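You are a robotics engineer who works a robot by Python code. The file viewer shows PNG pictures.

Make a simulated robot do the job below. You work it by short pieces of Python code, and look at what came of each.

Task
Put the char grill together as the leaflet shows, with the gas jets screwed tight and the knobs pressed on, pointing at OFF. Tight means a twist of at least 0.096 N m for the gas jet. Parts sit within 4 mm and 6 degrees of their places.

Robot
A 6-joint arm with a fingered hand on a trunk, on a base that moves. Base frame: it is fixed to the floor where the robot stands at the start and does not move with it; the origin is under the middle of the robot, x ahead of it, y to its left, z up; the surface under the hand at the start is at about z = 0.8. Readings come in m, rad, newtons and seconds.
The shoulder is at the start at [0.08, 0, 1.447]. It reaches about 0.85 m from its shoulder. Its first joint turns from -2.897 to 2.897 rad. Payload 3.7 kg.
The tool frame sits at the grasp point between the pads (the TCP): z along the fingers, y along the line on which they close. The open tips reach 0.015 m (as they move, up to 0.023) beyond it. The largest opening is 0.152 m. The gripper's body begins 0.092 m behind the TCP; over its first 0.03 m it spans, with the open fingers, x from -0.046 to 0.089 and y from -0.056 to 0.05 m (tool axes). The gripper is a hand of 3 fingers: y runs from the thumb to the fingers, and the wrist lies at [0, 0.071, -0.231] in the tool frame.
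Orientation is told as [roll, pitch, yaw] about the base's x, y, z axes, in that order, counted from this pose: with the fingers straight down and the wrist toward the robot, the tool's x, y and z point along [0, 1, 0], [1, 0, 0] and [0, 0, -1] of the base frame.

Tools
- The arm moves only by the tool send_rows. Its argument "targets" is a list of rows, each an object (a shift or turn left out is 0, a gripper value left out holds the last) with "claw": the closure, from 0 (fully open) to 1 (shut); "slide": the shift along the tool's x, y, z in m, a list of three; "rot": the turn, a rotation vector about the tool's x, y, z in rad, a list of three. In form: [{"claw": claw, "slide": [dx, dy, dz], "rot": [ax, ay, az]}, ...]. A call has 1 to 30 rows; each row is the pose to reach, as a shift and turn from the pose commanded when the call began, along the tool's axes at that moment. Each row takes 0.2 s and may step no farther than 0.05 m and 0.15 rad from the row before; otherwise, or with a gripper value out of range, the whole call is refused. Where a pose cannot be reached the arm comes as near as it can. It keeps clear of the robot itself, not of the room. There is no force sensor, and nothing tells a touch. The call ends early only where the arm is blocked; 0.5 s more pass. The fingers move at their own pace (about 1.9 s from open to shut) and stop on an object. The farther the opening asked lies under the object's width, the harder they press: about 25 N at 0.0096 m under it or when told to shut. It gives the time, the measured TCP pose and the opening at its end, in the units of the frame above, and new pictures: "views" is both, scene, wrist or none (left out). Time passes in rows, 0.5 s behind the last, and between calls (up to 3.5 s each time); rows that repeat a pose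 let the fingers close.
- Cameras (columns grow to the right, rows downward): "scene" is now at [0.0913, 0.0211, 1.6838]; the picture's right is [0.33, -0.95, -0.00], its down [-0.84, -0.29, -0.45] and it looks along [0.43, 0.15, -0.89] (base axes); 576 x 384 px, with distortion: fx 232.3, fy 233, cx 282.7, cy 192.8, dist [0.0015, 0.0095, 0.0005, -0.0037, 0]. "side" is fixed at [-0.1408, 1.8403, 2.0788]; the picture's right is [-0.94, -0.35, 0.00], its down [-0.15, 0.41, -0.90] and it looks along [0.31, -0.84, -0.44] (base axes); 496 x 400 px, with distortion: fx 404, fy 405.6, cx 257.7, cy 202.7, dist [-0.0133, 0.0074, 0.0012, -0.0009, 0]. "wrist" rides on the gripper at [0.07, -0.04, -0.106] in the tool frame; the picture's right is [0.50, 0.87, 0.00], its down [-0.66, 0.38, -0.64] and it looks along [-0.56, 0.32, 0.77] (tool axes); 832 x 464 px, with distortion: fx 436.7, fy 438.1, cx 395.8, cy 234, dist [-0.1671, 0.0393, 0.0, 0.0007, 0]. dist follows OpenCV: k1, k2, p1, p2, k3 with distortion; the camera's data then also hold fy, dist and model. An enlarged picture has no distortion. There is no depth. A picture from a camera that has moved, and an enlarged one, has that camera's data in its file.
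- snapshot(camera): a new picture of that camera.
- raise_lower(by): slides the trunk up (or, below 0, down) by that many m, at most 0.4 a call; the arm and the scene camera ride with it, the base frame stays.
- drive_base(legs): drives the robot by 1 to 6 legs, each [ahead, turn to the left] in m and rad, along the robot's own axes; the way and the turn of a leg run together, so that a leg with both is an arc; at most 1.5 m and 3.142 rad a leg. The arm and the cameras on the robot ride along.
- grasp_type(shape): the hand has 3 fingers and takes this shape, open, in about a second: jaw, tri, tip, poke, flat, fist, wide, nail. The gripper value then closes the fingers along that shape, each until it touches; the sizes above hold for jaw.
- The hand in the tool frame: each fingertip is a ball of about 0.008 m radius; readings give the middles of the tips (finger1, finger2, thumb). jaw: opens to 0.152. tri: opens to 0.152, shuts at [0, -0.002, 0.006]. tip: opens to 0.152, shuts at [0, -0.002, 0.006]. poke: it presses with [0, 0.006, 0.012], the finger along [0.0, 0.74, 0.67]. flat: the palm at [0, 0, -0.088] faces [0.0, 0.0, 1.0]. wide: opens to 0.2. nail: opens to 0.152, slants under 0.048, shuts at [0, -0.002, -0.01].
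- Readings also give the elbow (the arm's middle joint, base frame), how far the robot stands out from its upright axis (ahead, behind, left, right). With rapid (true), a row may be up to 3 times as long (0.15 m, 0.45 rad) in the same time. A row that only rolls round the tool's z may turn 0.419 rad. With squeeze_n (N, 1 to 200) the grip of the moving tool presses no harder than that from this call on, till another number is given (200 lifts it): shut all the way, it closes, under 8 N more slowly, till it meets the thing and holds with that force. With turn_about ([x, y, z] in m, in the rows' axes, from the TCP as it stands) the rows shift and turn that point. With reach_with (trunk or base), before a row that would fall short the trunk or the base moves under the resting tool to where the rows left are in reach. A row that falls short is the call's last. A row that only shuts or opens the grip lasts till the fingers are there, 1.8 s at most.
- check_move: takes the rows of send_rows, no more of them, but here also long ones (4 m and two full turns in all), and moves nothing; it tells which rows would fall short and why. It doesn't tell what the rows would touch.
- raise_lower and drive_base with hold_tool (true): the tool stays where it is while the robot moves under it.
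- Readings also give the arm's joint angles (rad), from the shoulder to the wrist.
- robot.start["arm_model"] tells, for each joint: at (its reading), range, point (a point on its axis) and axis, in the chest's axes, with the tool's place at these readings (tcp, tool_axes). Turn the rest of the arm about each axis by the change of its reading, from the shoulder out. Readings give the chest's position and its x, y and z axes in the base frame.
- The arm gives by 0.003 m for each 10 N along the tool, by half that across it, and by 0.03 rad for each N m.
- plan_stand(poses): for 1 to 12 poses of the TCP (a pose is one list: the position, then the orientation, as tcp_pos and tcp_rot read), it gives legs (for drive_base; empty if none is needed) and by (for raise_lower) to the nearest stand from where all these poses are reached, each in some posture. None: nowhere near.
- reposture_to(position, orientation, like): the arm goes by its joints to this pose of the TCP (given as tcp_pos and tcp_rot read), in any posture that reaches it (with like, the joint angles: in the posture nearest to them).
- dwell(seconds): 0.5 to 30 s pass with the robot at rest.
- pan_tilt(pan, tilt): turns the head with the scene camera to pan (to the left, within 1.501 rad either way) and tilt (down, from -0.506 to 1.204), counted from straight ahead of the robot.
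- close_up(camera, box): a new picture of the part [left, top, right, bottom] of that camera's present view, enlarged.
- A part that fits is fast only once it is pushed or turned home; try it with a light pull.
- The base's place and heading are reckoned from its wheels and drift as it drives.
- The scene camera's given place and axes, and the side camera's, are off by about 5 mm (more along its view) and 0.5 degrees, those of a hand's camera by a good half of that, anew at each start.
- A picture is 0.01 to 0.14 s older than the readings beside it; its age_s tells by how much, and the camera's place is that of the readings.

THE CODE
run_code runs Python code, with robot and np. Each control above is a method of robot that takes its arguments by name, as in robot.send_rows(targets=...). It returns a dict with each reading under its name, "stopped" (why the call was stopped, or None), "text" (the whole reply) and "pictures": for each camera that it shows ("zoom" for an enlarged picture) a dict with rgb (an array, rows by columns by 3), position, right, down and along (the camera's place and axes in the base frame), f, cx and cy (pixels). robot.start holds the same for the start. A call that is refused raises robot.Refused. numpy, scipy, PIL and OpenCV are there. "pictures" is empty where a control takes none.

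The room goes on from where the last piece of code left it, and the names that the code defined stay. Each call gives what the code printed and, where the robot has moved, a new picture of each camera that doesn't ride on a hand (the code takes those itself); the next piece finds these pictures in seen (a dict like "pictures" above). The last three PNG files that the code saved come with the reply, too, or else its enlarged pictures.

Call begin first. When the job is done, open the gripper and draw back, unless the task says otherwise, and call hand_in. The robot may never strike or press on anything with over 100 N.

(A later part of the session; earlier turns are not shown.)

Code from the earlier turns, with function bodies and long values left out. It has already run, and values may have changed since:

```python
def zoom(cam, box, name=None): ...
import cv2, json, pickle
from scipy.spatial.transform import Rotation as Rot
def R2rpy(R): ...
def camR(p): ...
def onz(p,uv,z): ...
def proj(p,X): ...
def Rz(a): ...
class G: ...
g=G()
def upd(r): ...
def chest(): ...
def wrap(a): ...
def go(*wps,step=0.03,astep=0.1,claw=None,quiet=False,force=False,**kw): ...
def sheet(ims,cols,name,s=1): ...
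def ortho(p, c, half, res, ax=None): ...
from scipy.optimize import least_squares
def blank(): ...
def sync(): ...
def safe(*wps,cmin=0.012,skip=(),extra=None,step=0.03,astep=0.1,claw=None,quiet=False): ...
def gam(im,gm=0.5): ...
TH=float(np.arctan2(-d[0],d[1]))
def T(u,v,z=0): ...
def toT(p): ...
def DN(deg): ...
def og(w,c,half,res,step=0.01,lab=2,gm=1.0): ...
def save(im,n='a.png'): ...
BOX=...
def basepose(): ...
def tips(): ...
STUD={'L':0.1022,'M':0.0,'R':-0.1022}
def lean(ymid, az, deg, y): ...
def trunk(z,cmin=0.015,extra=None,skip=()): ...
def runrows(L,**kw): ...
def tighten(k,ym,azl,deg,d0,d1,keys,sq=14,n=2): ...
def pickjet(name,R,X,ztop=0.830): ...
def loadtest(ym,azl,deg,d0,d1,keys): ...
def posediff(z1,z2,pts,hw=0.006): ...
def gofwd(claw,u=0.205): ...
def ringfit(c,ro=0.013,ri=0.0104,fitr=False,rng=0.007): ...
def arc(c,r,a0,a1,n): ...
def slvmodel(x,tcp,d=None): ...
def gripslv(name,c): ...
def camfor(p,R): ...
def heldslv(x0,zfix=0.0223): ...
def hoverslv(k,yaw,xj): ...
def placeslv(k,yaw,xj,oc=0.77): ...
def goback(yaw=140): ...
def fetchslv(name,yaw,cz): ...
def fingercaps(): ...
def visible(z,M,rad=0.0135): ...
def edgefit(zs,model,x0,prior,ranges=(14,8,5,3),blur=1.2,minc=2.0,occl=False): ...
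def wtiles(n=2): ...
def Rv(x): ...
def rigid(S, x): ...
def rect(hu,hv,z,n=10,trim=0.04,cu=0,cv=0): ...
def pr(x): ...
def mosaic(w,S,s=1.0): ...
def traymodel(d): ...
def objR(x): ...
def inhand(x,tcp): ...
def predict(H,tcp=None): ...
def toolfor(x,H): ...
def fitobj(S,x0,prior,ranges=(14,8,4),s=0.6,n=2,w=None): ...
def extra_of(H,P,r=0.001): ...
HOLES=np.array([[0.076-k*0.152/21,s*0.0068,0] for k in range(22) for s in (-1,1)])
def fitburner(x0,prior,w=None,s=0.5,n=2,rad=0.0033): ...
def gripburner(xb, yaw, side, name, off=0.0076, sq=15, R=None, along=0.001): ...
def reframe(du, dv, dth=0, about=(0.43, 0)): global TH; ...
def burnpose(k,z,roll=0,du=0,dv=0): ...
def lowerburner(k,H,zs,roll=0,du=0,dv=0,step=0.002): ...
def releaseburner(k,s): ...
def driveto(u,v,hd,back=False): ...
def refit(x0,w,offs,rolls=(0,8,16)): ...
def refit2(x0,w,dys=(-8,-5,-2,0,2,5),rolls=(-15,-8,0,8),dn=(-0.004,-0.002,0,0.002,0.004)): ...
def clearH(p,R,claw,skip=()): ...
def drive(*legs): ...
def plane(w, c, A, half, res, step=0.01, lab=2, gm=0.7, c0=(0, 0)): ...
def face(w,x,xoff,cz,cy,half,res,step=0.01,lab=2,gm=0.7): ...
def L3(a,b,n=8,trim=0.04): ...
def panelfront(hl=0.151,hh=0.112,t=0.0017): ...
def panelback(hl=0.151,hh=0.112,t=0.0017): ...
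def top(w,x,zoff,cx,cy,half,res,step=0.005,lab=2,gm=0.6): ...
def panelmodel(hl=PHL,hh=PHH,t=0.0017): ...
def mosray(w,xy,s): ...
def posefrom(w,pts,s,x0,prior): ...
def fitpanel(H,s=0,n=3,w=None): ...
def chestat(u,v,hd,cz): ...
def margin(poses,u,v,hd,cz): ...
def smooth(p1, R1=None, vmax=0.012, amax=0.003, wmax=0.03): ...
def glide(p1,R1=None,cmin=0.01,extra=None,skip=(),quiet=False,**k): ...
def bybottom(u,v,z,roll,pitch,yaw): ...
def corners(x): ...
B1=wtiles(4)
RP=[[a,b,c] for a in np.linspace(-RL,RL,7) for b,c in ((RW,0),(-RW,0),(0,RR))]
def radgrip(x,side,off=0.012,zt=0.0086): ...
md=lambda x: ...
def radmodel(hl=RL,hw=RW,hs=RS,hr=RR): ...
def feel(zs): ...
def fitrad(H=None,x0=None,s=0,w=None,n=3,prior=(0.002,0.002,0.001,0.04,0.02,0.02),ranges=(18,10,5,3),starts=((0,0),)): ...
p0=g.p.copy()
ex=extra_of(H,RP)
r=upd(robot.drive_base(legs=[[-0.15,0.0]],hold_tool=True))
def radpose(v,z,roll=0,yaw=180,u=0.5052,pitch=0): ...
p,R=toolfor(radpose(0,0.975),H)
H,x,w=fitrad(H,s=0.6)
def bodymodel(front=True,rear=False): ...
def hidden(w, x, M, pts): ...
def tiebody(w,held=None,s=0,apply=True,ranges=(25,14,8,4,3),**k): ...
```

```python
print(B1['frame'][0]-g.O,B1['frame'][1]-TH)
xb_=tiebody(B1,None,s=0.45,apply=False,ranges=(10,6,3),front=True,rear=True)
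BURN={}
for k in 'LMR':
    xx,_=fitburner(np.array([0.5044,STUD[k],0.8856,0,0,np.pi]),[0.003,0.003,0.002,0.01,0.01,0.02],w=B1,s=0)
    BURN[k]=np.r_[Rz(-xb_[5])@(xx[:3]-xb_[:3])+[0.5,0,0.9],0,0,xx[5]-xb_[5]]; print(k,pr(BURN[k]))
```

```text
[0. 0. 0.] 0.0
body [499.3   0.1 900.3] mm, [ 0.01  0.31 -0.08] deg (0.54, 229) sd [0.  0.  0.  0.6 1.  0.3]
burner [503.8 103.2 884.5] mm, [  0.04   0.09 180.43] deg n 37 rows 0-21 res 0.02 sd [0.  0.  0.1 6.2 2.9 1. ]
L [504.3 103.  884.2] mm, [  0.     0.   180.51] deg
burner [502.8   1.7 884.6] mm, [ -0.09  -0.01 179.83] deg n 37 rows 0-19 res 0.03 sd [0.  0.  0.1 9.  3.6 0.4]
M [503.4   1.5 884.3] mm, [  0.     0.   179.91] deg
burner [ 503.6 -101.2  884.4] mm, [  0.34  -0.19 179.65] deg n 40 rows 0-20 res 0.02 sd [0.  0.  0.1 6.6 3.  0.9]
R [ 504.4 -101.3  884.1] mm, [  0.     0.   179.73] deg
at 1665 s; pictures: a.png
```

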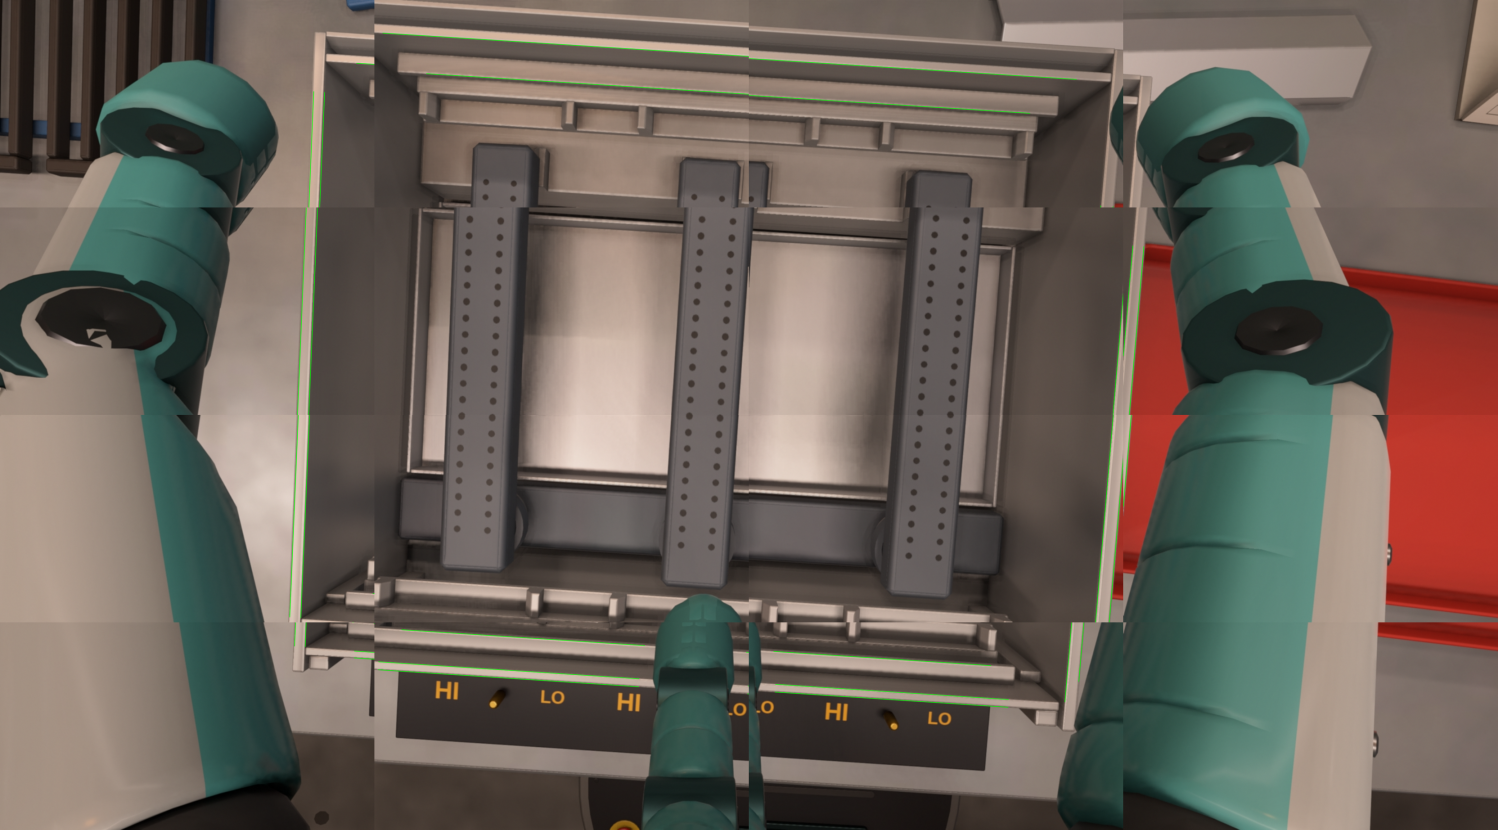

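```python
for k in BURN: BURN[k][2]=0.8857
def holeloc(w,held=None,keys='LMR',apply=True,rad=0.0033):
    L=np.vstack([BURN[k][:3]+HOLES@Rv(BURN[k][3:6]).T for k in keys]); x=np.zeros(4); c0=np.array([0.5,0,0]); A=Rz(TH)
    mp=lambda x:((L-c0)@Rz(x[3]).T+c0+x[:3])@A.T+g.O
    for it in range(2):
        P=mp(x); obs=[]; free=np.ones(len(P),bool) if held is None else ~hidden(w,held[0],P,held[1])
        for z in w['tiles']:
            uv=proj(z,P); ok=free&visible(z,P)&(((P-z['position'])@camR(z))[:,2]>0.02)&(uv[:,0]>15)&(uv[:,0]<z['rgb'].shape[1]-15)&(uv[:,1]>15)&(uv[:,1]<z['rgb'].shape[0]-15)
            for i in np.where(ok)[0]:
                im,Q=ortho(z,P[i],0.006,0.0001,A); f=cv2.GaussianBlur(im.astype('f4').sum(2),(0,0),2)
                if (im.sum(2)==0).any(): continue
                ring=np.zeros((51,51),'f4'); cv2.circle(ring,(25,25),21,1,6); ring/=ring.sum(); disc=np.zeros((51,51),'f4'); cv2.circle(disc,(25,25),11,1,-1); disc/=disc.sum()
                b=cv2.filter2D(f,-1,ring); sc=(b-cv2.filter2D(f,-1,disc))/(b+10); m=int((rad if it==0 else 0.0015)/0.0001); c=60
                sub=sc[c-m:c+m,c-m:c+m]; iy,ix=np.unravel_index(sub.argmax(),sub.shape)
                if sub.max()<0.1 or min(iy,ix)==0 or max(iy,ix)==2*m-1: continue
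                obs.append((i,z['position'],Q[c-m+iy,c-m+ix]))
        if len(obs)<4: print('holeloc: too few',len(obs)); return None
        I=[o[0] for o in obs]; O=np.array([o[1] for o in obs]); V=np.array([o[2]-o[1] for o in obs]); V/=np.linalg.norm(V,axis=1)[:,None]
        pri=np.array([0.004,0.004,0.0007,0.01])
        s_=least_squares(lambda x:np.r_[np.cross(mp(x)[I]-O,V).ravel()/0.0001,x/pri],x,loss='cauchy',f_scale=2,x_scale=pri); x=s_.x
    print('holeloc shift',(x[:3]*1000).round(1),'rot %.2f'%np.degrees(x[3]),'n',[sum(i//44==j for i in I) for j in range(len(keys))],'res %.2f'%(np.median(np.abs(s_.fun[:-4]))*0.1))
    if apply: reframe(x[0],x[1],np.degrees(x[3]),about=(0.5,0))
    return x
holeloc(w,(x,RP))
H=(H[0]+H[1]@[-0.0,0,0],H[1]); print(H[0])
H=(np.array([0.0005,H[0][1],H[0][2]]),H[1])
glide(*toolfor(radpose(0,0.955,u=0.506),H),extra=ex,cmin=0.005)
H1,x,w=fitrad(H,s=0.5); holeloc(w,(x,RP),apply=False)
z=zoom('side',[228,222,292,274]); save(cv2.resize(z['rgb'],None,fx=3,fy=3,interpolation=cv2.INTER_CUBIC),'b.png'); print(toT(z['position']))
```

```text
holeloc shift [ 0.3 -1.7 -0.6] rot -0.34 n [np.int64(3), np.int64(0), np.int64(19)] res 0.03
[ 0.0018 -0.0153  0.0156]
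at T [ 0.5045 -0.0141  0.9704] yaw -89.2 d [-1.   1.1 -0.3] da [ 1. -3.  2.] w 0.071 cz 1.4742
radiant [506.3   0.4 955.3] mm, [  -0.13    0.47 -179.82] deg (0.3, 45) sd [0.5 0.1 0.1 2.  2.8 0.8] in hand [  1.1 -15.5  15.1] change [ 0.6 -0.2 -0.5] [-0.1  0.4  0.1]
holeloc shift [-1.2 -0.2 -0.2] rot -0.15 n [np.int64(15), np.int64(0), np.int64(26)] res 0.03
[0.4881 1.8288 2.0788]
at 1668 s; pictures: scene, side, a.png, b.png
```

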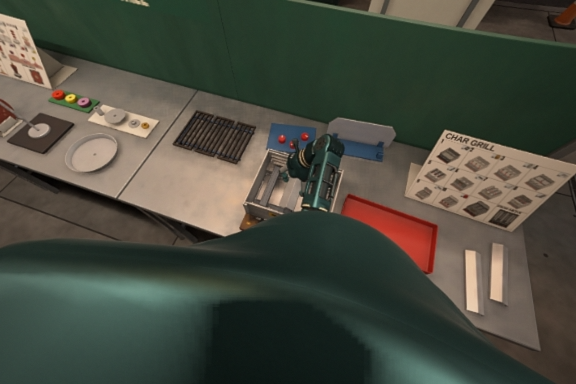

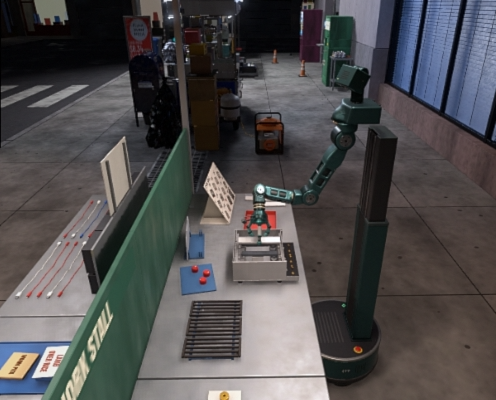

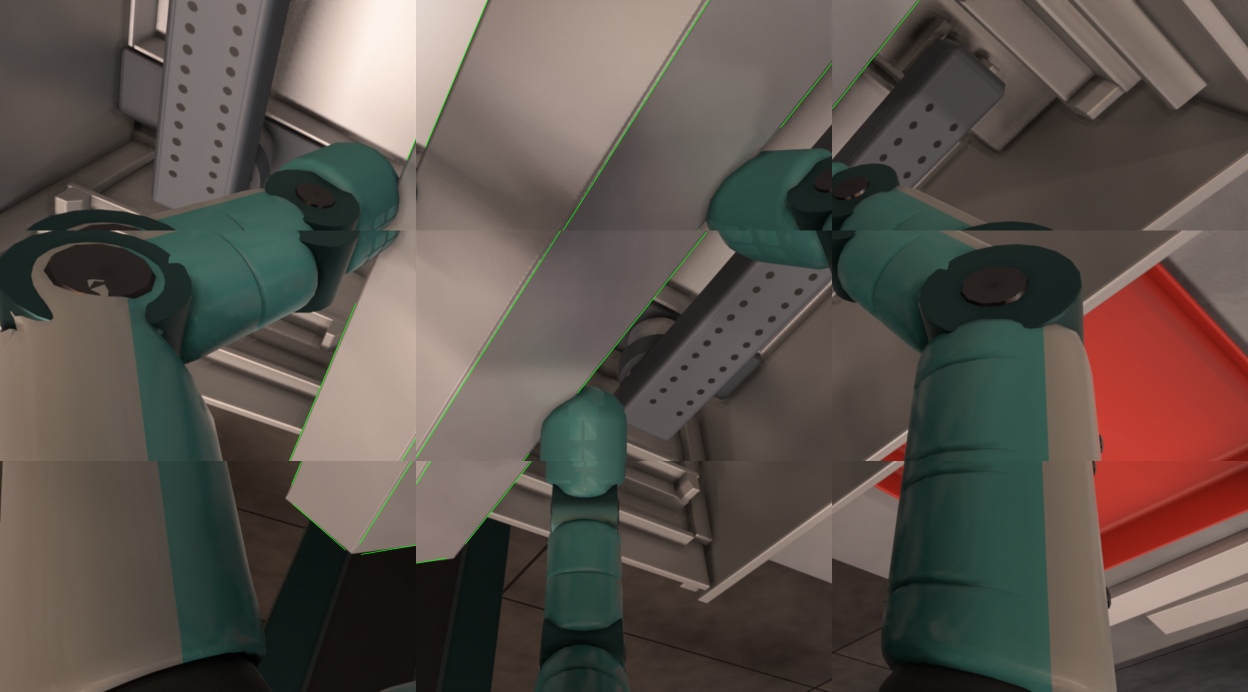

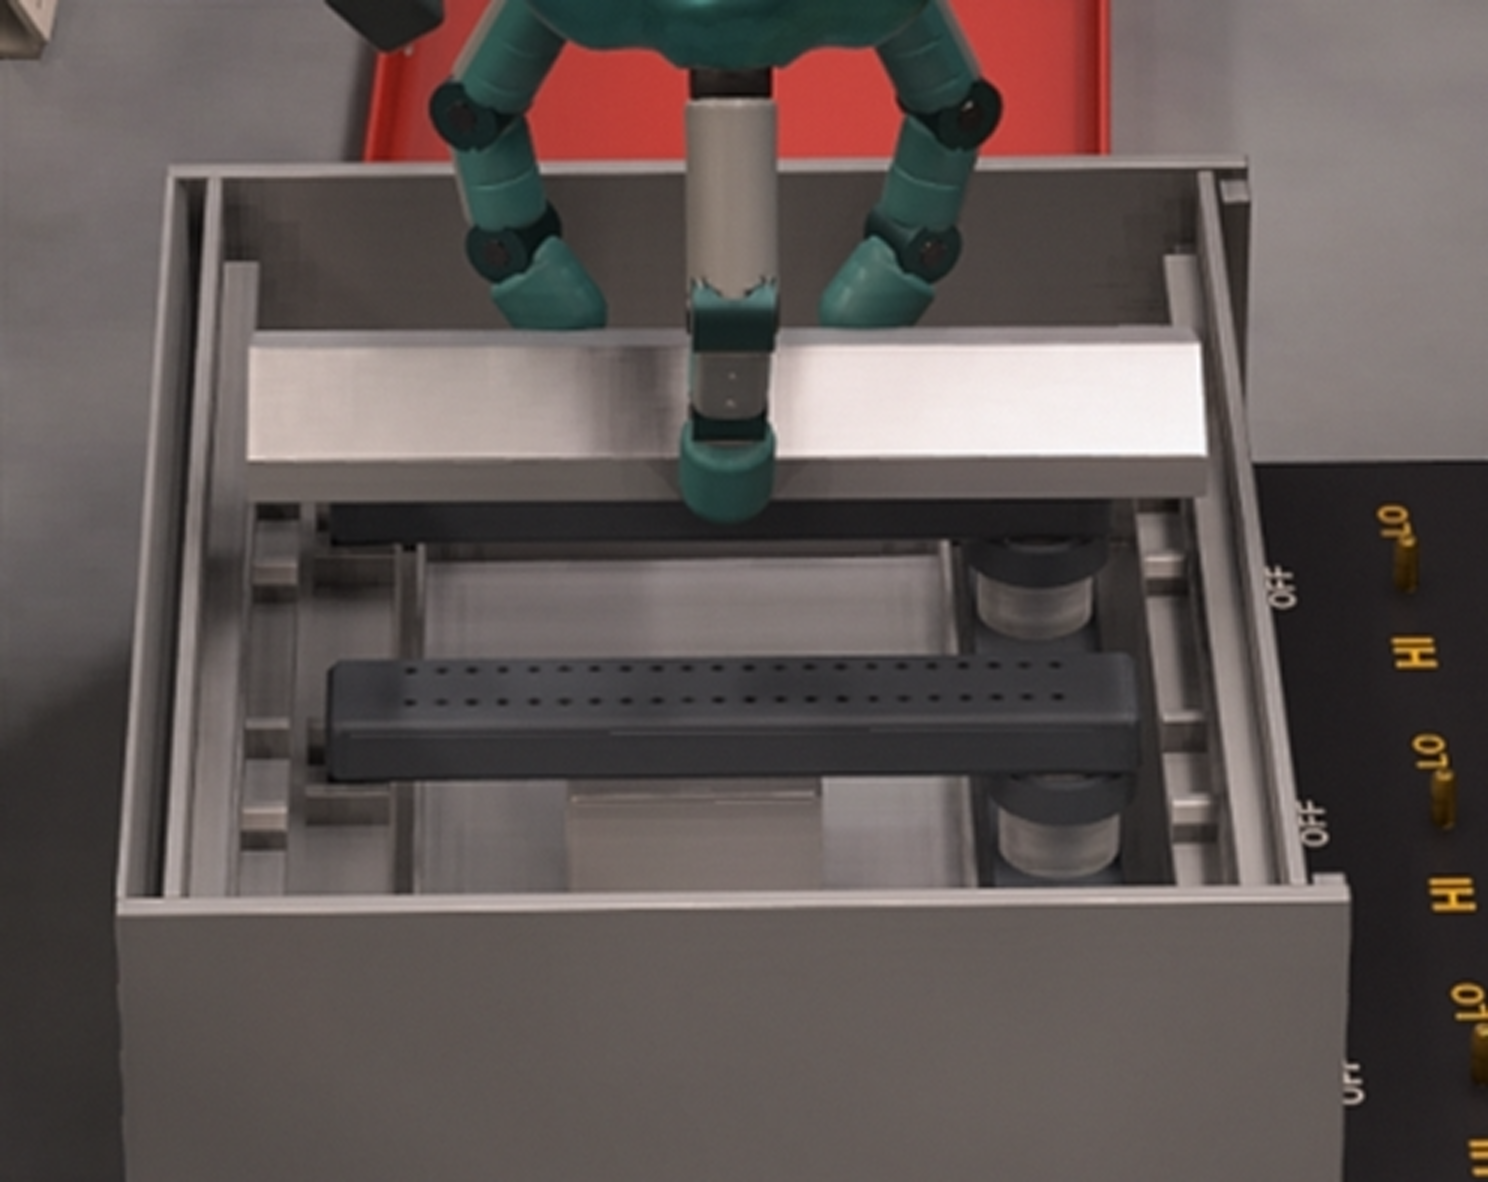

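```python
def sideends(v,z,name='b.png',us=(0.612,0.40),hw=14,hh=16,f=2):
    ims=[]; sp=seen['side']
    z0=zoom('side',[228,222,292,274])
    for u in us:
        uv=proj(sp,T(u,v,z))[0]+SOFF; zz=zoom('side',[uv[0]-41,uv[1]-33,uv[0]+41,uv[1]+33]); im=zz['rgb']; Hh,Ww=im.shape[:2]
        c=im[Hh//2-hh*6:Hh//2+hh*6,Ww//2-hw*6:Ww//2+hw*6]; ims.append(cv2.resize(gam(c,0.8),None,fx=4.5,fy=4.5,interpolation=cv2.INTER_CUBIC))
    sheet(ims,2,name)
SOFF=np.array([0,0.])
reframe(-0.0008,-0.0001,-0.1,about=(0.5,0))
H=(np.array([0.0008,H1[0][1],H1[0][2]]),H1[1])
glide(*toolfor(radpose(0,0.9235,u=0.506),H),cmin=0.003,vmax=0.006)
H1,x,w=fitrad(H,s=0.5); holeloc(w,(x,RP),apply=False)
sideends(0,0.925)
```

```text
at T [ 0.506  -0.0154  0.9393] yaw -89.5 d [ 0.7 -0.   0.6] da [-3. -0. -1.] w 0.0712 cz 1.4742
radiant [505.8   0.  923.7] mm, [  0.22   0.48 180.02] deg (0.11, 45) sd [0.6 0.1 0.1 2.  2.8 0.9] in hand [  0.5 -15.4  15.1] change [-0.3  0.1  0. ] [0.2 0.5 0. ]
holeloc shift [-0.3  0.4 -0.6] rot 0.18 n [np.int64(13), np.int64(0), np.int64(24)] res 0.03
at 1670 s; pictures: scene, side, a.png, b.png
```

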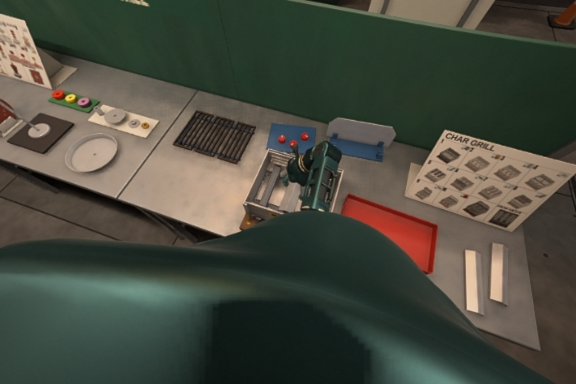

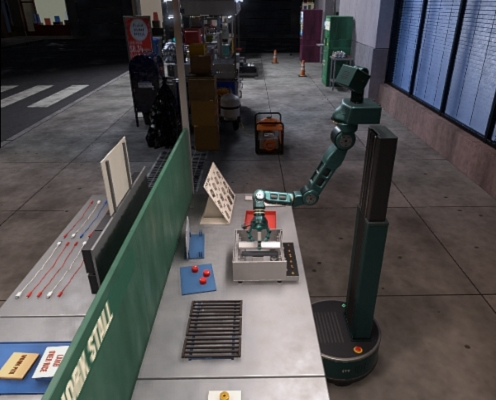

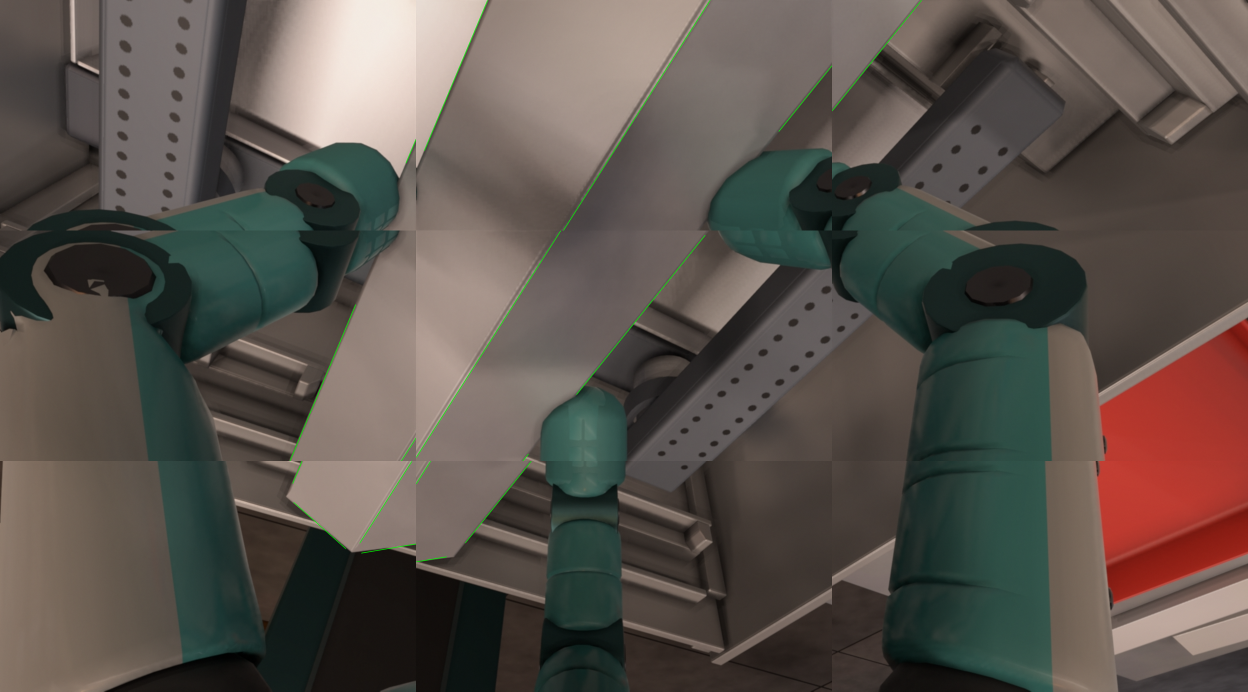

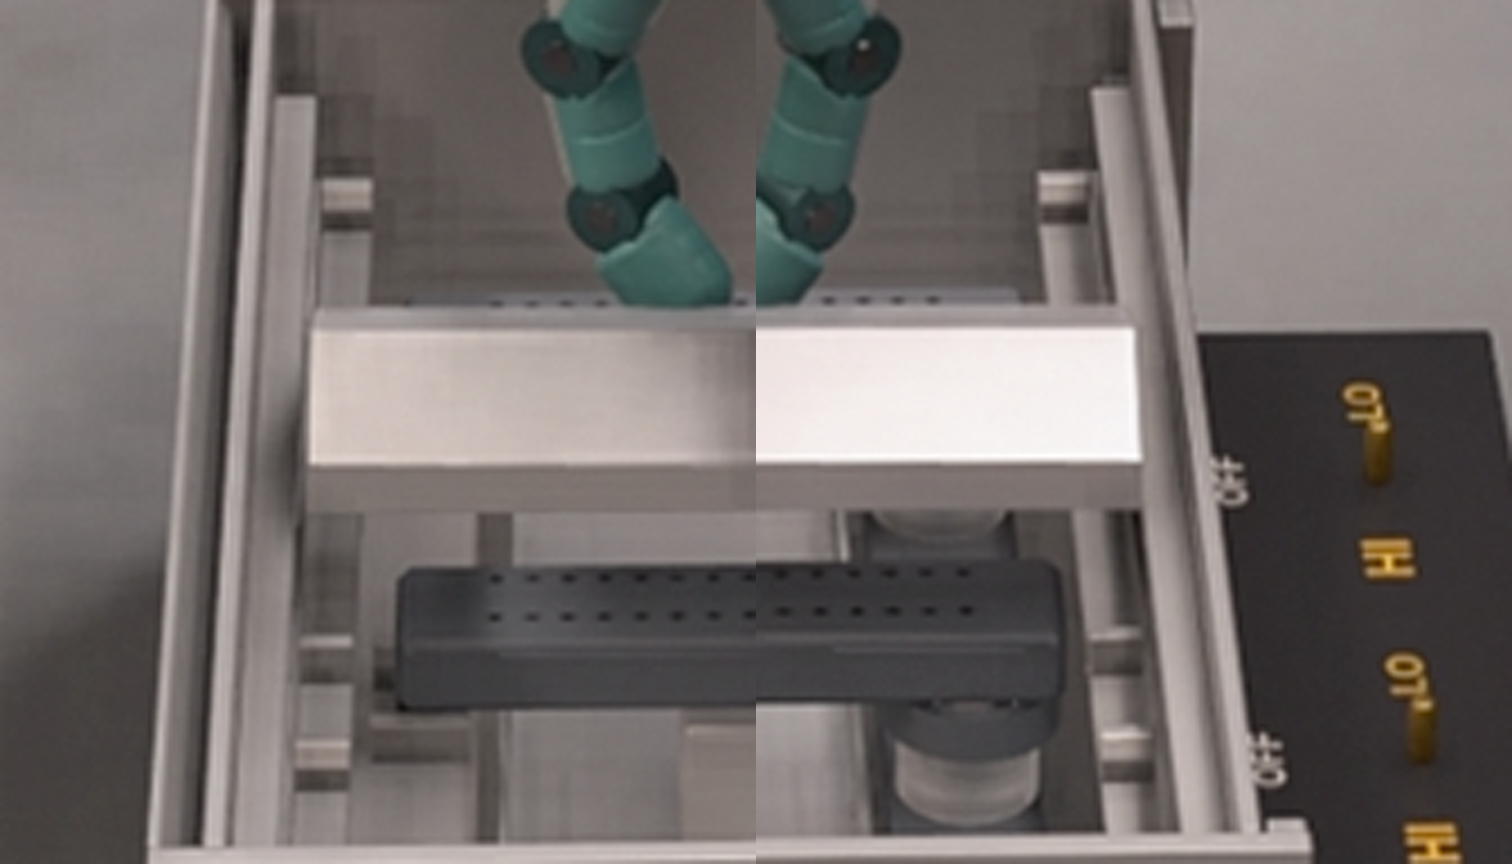

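```python
H=(np.array([0.0006,H1[0][1],H1[0][2]]),H1[1])
p=g.p+Rz(TH)@[0.0009,0,0]
glide(p+[0,0,0.002],cmin=0.002,vmax=0.002,quiet=True); g.free=False
glide(p+[0,0,-0.008],cmin=0.002,vmax=0.002,amax=0.001)
H1,x,w=fitrad(H)
ch=np.degrees(Rot.from_matrix(H[1].T@H1[1]).as_rotvec())
if abs(ch[1])<1.0 and g.dp[2]<0.002:
    glide(p+[0,0,-0.019],cmin=0.002,vmax=0.002,amax=0.001); H1,x,w=fitrad(H)
sideends(0,0.915)
```

```text
at T [ 0.5045 -0.0154  0.9307] yaw -89.5 d [-1.8 -0.1 -0.2] da [-3. -0. -1.] w 0.071 cz 1.4742
radiant [506.6   0.  915.9] mm, [  0.17   0.09 179.86] deg (0.4, 45) sd [0.6 0.1 0.2 2.4 3.4 0.8] in hand [  1.7 -15.5  15.1] change [ 1.1 -0.1  0. ] [-0.2 -0.4 -0.1]
at T [ 0.5056 -0.0154  0.9187] yaw -89.3 d [-0.7 -0.1 -1.2] da [-3. -0.  1.] w 0.0712 cz 1.4742
radiant [506.4  -0.6 904. ] mm, [  -0.14   -0.07 -179.97] deg (0.49, 45) sd [0.7 0.1 0.2 2.4 3.2 1. ] in hand [  1.1 -15.6  15.5] change [ 0.5 -0.1  0.4] [-0.5 -0.5 -0. ]
at 1675 s; pictures: scene, side, b.png
```

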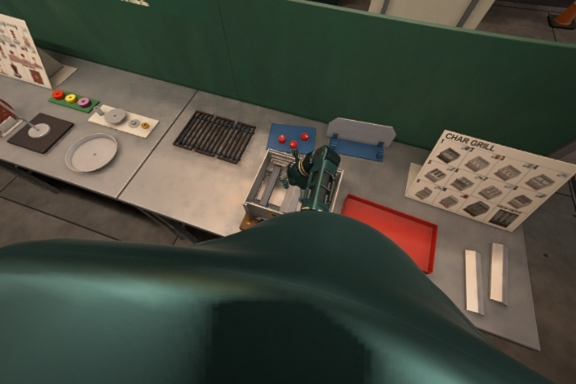

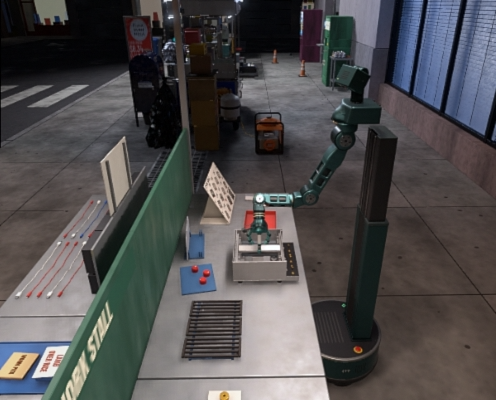

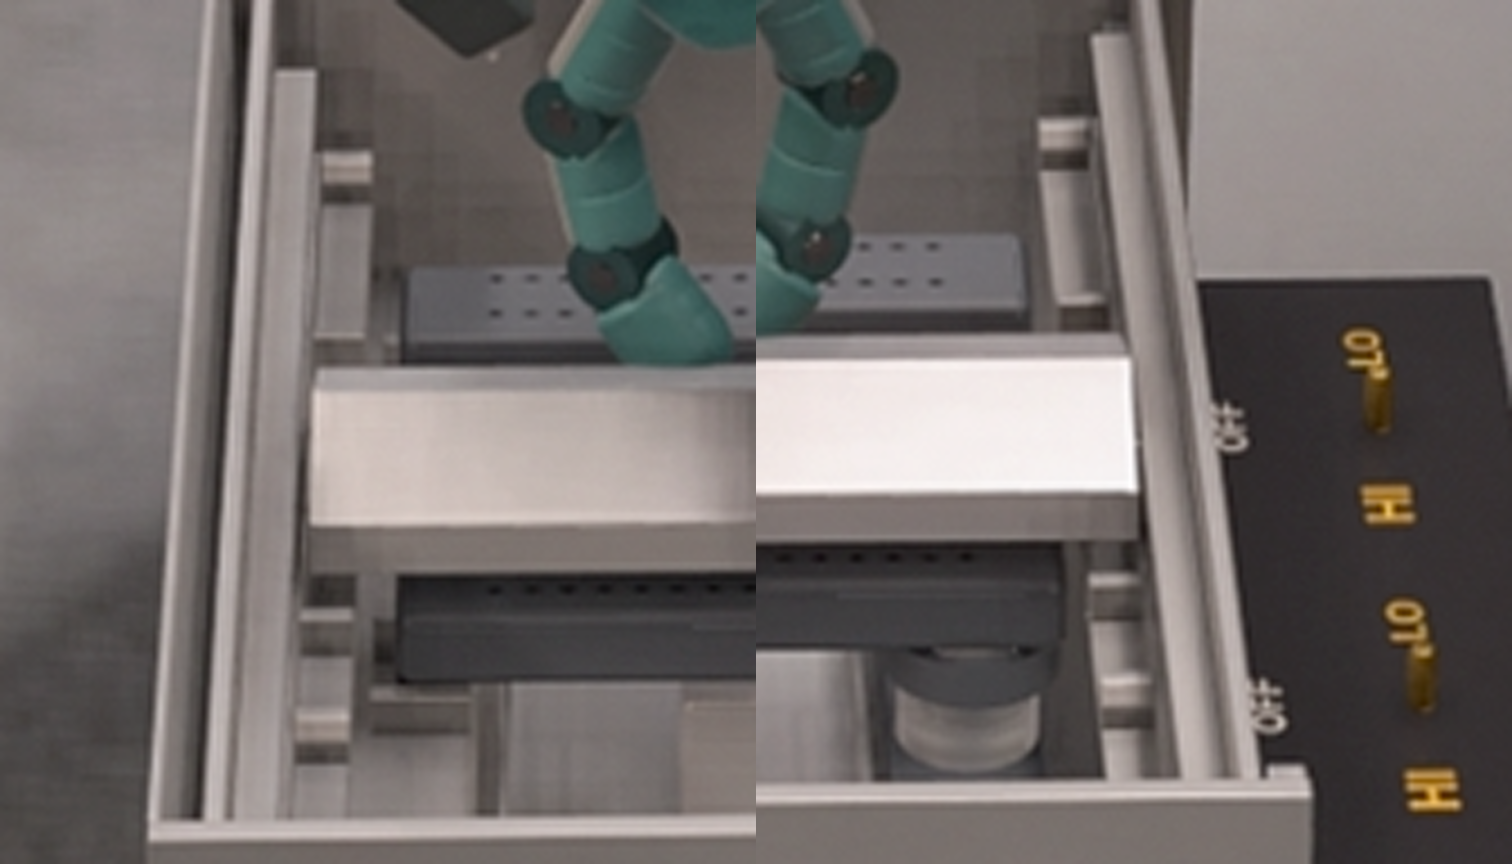

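```python
p=g.p+Rz(TH)@[0.0002,0.0003,0]
for dz in (0.008,0.011,0.013,0.0145):
    glide(p+[0,0,-dz],cmin=0.0,skip=('bM',),vmax=0.002,amax=0.001); H1,x,w=fitrad(H)
    ch=np.degrees(Rot.from_matrix(H[1].T@H1[1]).as_rotvec())
    if abs(ch[1])>1.3 or g.cp[2]-g.p[2]>0.0012: break
print((g.cp[2]-g.p[2])*1000)
sideends(0,0.905)
```

```text
at T [ 0.5068 -0.0155  0.9121] yaw -89.5 d [ 0.2 -0.5  0.2] da [-3.  2. -1.] w 0.0711 cz 1.4742
radiant [506.5   0.3 896.9] mm, [ -0.22  -0.28 179.92] deg (0.09, 45) sd [0.6 0.1 0.1 2.1 3.  0.9] in hand [  0.4 -15.6  15.6] change [-0.2 -0.2  0.5] [-0.6 -0.7 -0. ]
at T [ 0.5069 -0.0153  0.9091] yaw -89.5 d [ 0.4 -0.3  0.2] da [-3. -0. -1.] w 0.0712 cz 1.4742
radiant [507.2  -0.2 893.4] mm, [ -0.13   0.11 179.97] deg (0.33, 46) sd [0.7 0.1 0.2 2.2 3.2 1.1] in hand [  0.5 -15.6  15.5] change [-0.1 -0.1  0.4] [-0.5 -0.3  0. ]
at T [ 0.5054 -0.0157  0.9063] yaw -89.5 d [-1.1 -0.7 -0.6] da [-3. -0. -1.] w 0.0712 cz 1.4742
radiant [506.7  -0.1 891. ] mm, [  0.18   0.26 180.02] deg (0.47, 45) sd [0.8 0.1 0.2 2.2 3.7 1.1] in hand [  0.6 -15.5  15.2] change [ 0.  -0.1  0.1] [-0.1 -0.2  0. ]
at T [ 0.5062 -0.0156  0.9066] yaw -89.5 d [-0.3 -0.6  1.2] da [-1. -0. -1.] w 0.0711 cz 1.4742
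radiant [507.1   0.3 891.5] mm, [ -0.33  -0.13 179.92] deg (0.45, 46) sd [0.7 0.1 0.2 2.9 3.6 0.9] in hand [  1.3 -15.6  15.1] change [ 0.7 -0.2  0.1] [-0.6 -0.6 -0. ]
1.4173231969474287
at 1681 s; pictures: scene, side, b.png
```

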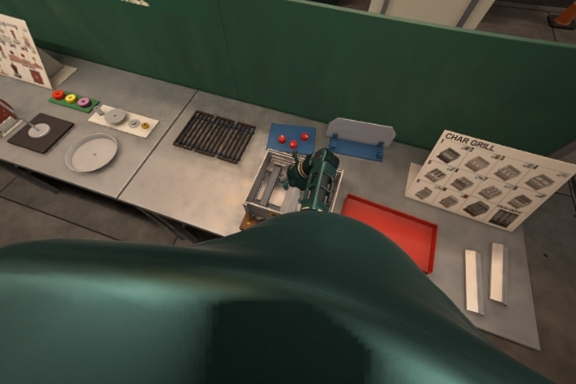

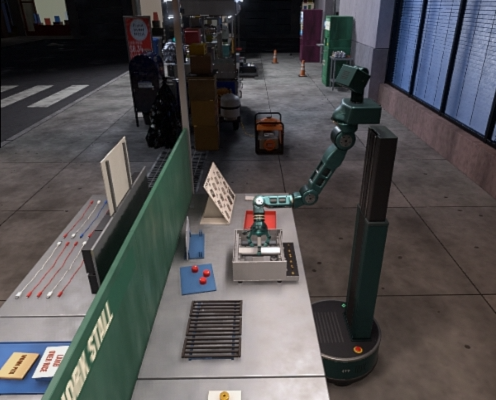

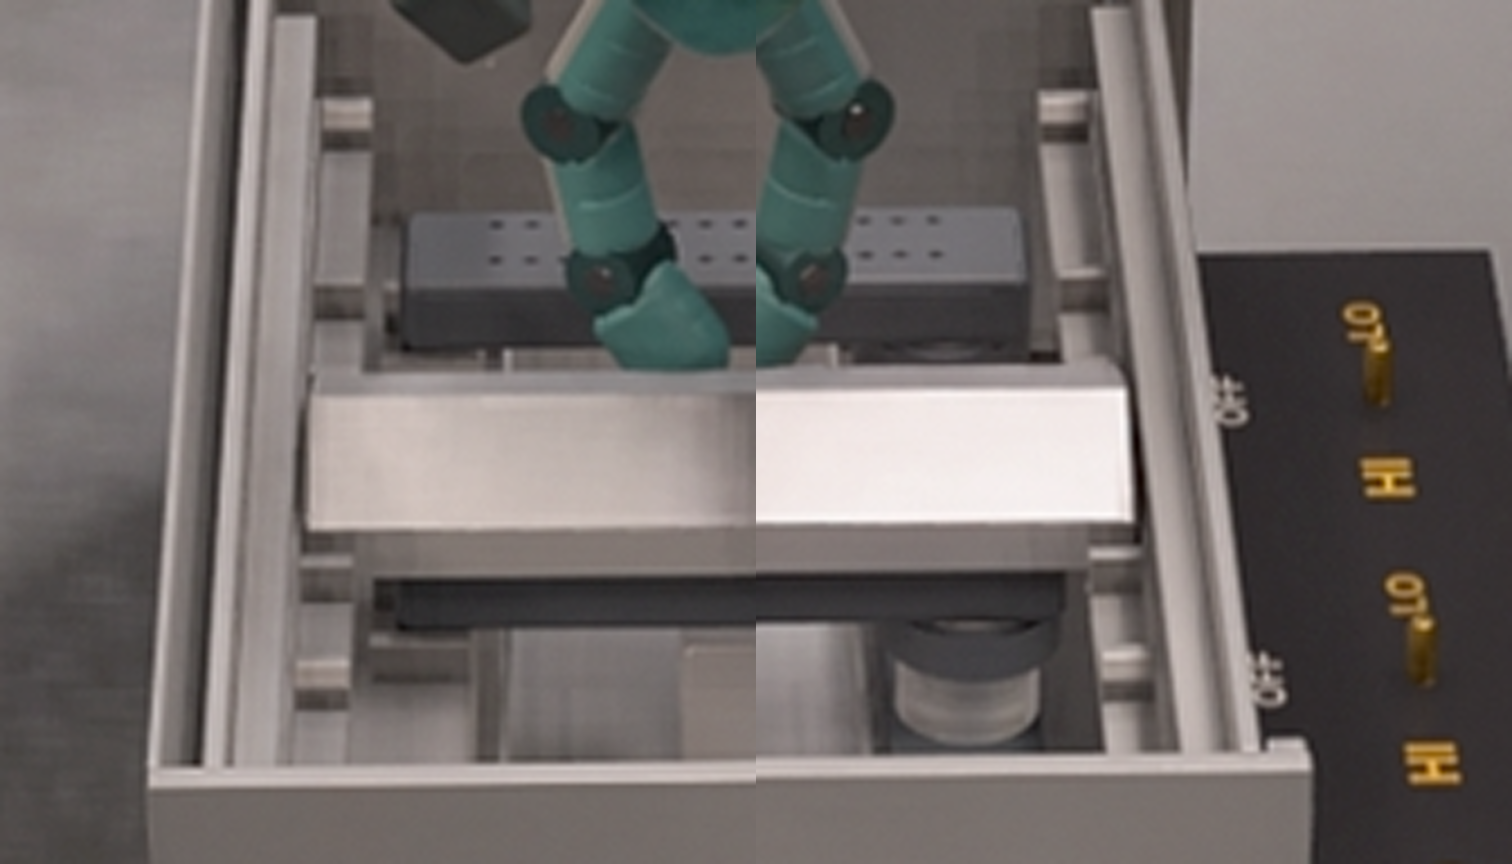

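```python
def releaserad(k,dv=0.0,claw=0.35):
    p=g.p+[0,0,0.001]; p2=p+Rz(TH)@[0,dv,0]
    runrows([(p,g.R,1.0),((p+p2)/2,g.R,claw),(p2,g.R,claw),(p2,g.R,claw),(p2,g.R,claw)]); g.free=True; print(tips())
    go((g.p+[0,0,0.02],None),step=0.005,quiet=True); go((g.p+[0,0,0.04],None),step=0.01,quiet=True)
    _,x,w=fitrad(x0=radpose(STUD[k],0.8915,u=0.506),prior=(0.001,0.003,0.001,0.02,0.005,0.02),s=0.5)
    BOX['r'+k]=([0.396,STUD[k]-0.03,0.8],[0.616,STUD[k]+0.03,0.917]); return x,w
x,w=releaserad('M'); holeloc(w,None,keys='LR',apply=False)
```

```text
tips [[49.0, 28.8, 5.6], [-50.2, 28.9, 5.8], [-0.2, -57.8, 6.3]] circle c [-0.6 -0.3] r 57.5 w 99.5
radiant [507.1   0.9 890.4] mm, [ -0.89   0.19 180.01] deg (0.21, 47) sd [0.5 0.1 0.4 3.1 5.7 1.4] in hand [  1.  -16.6  76. ] 
holeloc shift [ 0.8  0.5 -0.3] rot 0.16 n [np.int64(11), np.int64(27)] res 0.04
at 1685 s; pictures: scene, side, a.png
```

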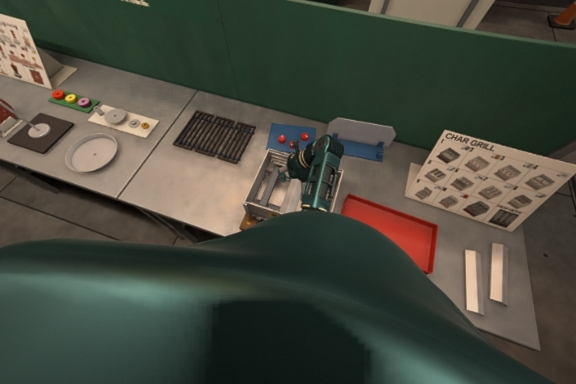

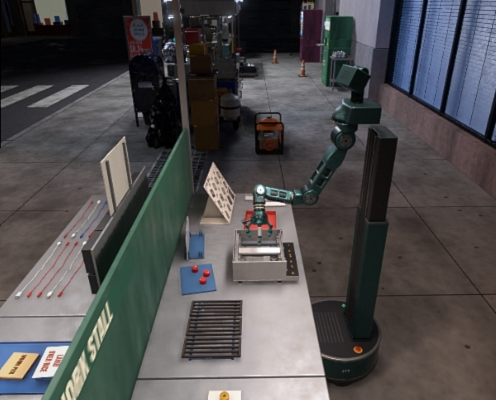

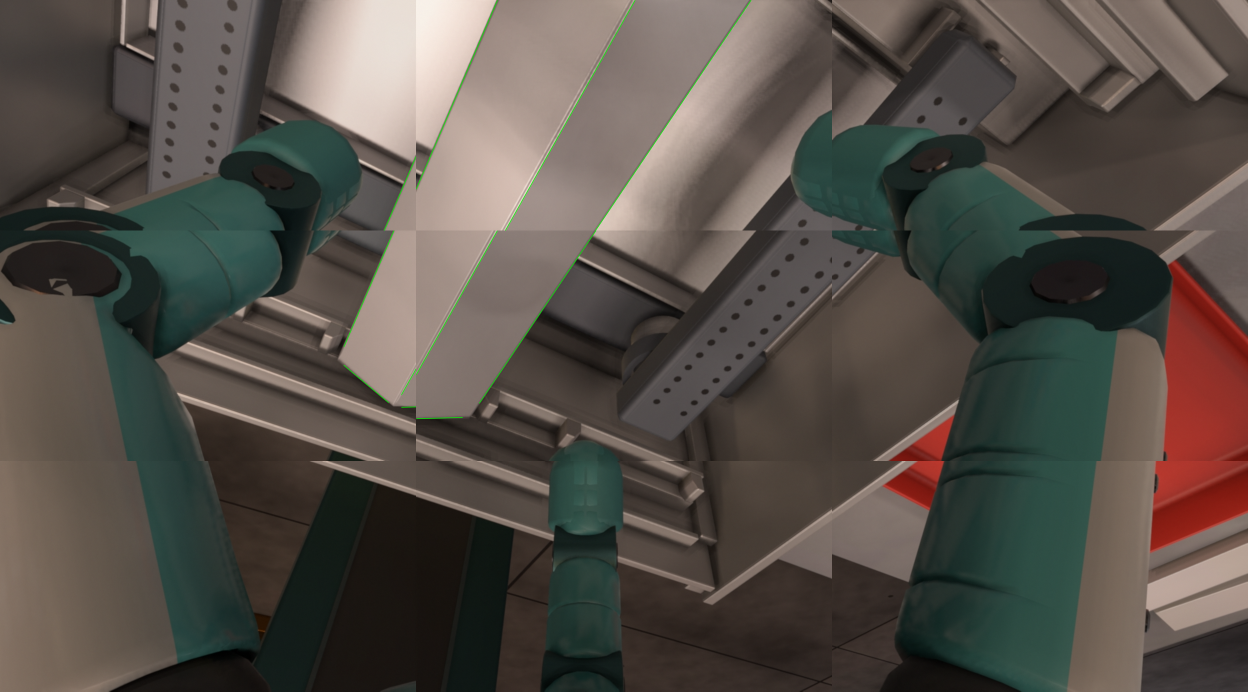

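```python
sp=seen['scene']
for a,b in [((470,250),(476,311)),((498,244),(499,303))]:
    A=toT(onz(sp,a,0.815)); B=toT(onz(sp,b,0.815)); print(A,B,(A+B)/2,np.degrees(np.arctan2(*(A-B)[1::-1])))
PB=[(T(0.43,-0.742,z),DN(-92)) for z in (0.815,0.97)]; PC=[(T(0.49,-0.818,z),DN(-152)) for z in (0.815,0.97)]
PR_=[(T(0.506,-0.117,z),lean(-90,90,7,-90)) for z in (0.905,0.99)]; PL=[(T(0.506,0.117,z),lean(-150,-90,7,-150)) for z in (0.905,0.99)]
for nm,P,vs in (('B',PB,(-0.7,-0.8,-0.9)),('C',PC,(-0.6,-0.7,-0.8)),('R',PR_,(-0.1,-0.2,-0.3)),('L',PL,(0.3,0.2,0.1,0.0))):
    for v in vs: print(nm,v,[margin(P,-0.01,v,-90,cz)[0] for cz in (1.35,1.4,1.45,1.48)],margin(P,-0.01,v,-90,1.42)[1])
blank()
```

```text
[ 0.5445 -0.7026  0.815 ] [ 0.3298 -0.7187  0.815 ] [ 0.4371 -0.7106  0.815 ] 4.302927739872281
[ 0.6065 -0.8041  0.815 ] [ 0.3839 -0.7934  0.815 ] [ 0.4952 -0.7988  0.815 ] -2.7688885196267217
B -0.7 [-1, 0.06, 0.19, -1] [-1.5   0.47  0.    1.5   0.75 -1.9   1.81]
B -0.8 [0.09, 0.2, 0.23, -1] [-1.73  0.48  0.    1.48  0.7  -1.75  1.96]
B -0.9 [0.25, 0.37, -1, -1] [-1.94  0.67  0.    0.53  0.76 -1.03  1.62]
C -0.6 [0.4, 0.42, -1, -1] [-1.2   0.68  0.    0.5   0.73 -0.83  1.87]
C -0.7 [0.38, 0.44, 0.22, -1] [-1.41  0.48  0.    1.48  0.41 -1.39  2.54]
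C -0.8 [0.2, 0.24, 0.29, -1] [-1.64  0.47  0.    1.5   0.28 -1.33  2.74]
R -0.1 [0.06, 0.18, 0.19, -1] [-1.61  0.74  0.    1.1   0.59 -1.77  1.75]
R -0.2 [0.2, 0.32, -1, -1] [-1.8   0.85  0.    0.56  0.58 -1.31  1.67]
R -0.3 [0.25, -1, -1, -1] None
L 0.3 [0.39, 0.51, 0.52, 0.27] [-1.22  0.62  0.    1.28  0.62 -1.44  2.37]
L 0.2 [0.32, 0.4, 0.48, 0.54] [-1.43  0.54  0.    1.43  0.52 -1.4   2.57]
L 0.1 [0.16, 0.22, 0.28, 0.33] [-1.65  0.53  0.    1.45  0.39 -1.31  2.76]
L 0.0 [0.01, 0.04, 0.09, 0.12] [-1.86  0.59  0.    1.34  0.26 -1.21  2.94]
at 1685 s; pictures: a.png
```

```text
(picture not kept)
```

```python
safe((T(0.48,-0.12,1.03),DN(-125)),claw=0.3)
drive([-0.02,0])
def drivehold(*legs):
    r=upd(robot.drive_base(legs=[[float(a),float(b)] for a,b in legs],hold_tool=True)); sync()
    print('base',basepose(),'stopped',r['stopped'],'tcp',toT(g.p),g.r['joint angles'])
    if r['stopped']: raise RuntimeError('drive stopped')
drivehold([0,np.radians(-90-basepose()[1])])
print(toT(chest()[0]),g.r['stands out'])
upd(robot.pan_tilt(pan=1.45,tilt=1.1))
blank()
```

```text
at T [ 0.4789 -0.1202  1.0305] yaw -125.3 d [-1.1 -0.2  0.5] da [ 1. -4. -5.] w 0.103 cz 1.4742
base (array([-0.011 , -0.1118]), np.float64(0.8939340779015333)) stopped None tcp [ 0.4586 -0.1212  1.0315]
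base (array([-0.0102, -0.1168]), np.float64(-89.86258067082086)) stopped None tcp [ 0.46   -0.1176  1.0295] [-1.614, 0.443, 0.0, 1.566, 0.534, -1.534, 2.342]
[-0.0108 -0.1156  1.4752] [0.268, 0.268, 0.581, 0.304]
at 1703 s; pictures: scene, side, a.png
```

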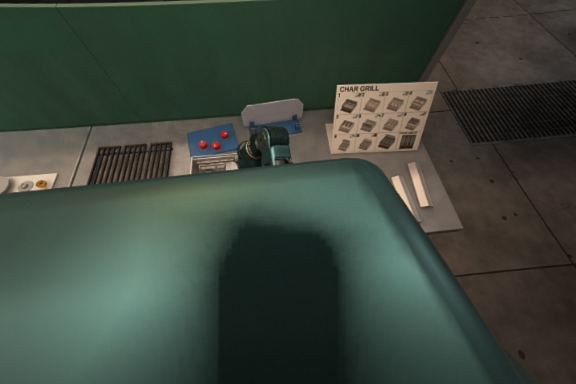

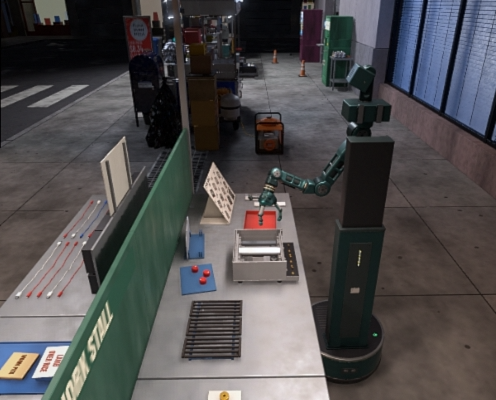

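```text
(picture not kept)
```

```python
drive([0.62,0])
trunk(1.43)
safe((T(0.42,-0.725,0.98),DN(-100)))
w=wtiles(3); save(w['rgb'],'b.png'); print(toT(w['position']))
save(og(w,(0.44,-0.76,0.812),(0.14,0.11),0.0003),'a.png')
```

```text
base (array([-0.0095, -0.7434]), np.float64(-90.60742580449093)) stopped None tcp [ 0.4608 -0.7528  1.0304]
chest 1.4316 tcp [ 0.4593 -0.7528  0.9855]
at T [ 0.4191 -0.7252  0.9802] yaw -100.1 d [-0.9 -0.2  0.2] da [ 0.  2. -1.] w 0.103 cz 1.4316
[ 0.4939 -0.7009  1.0856]
at 1710 s; pictures: scene, side, b.png, a.png
```

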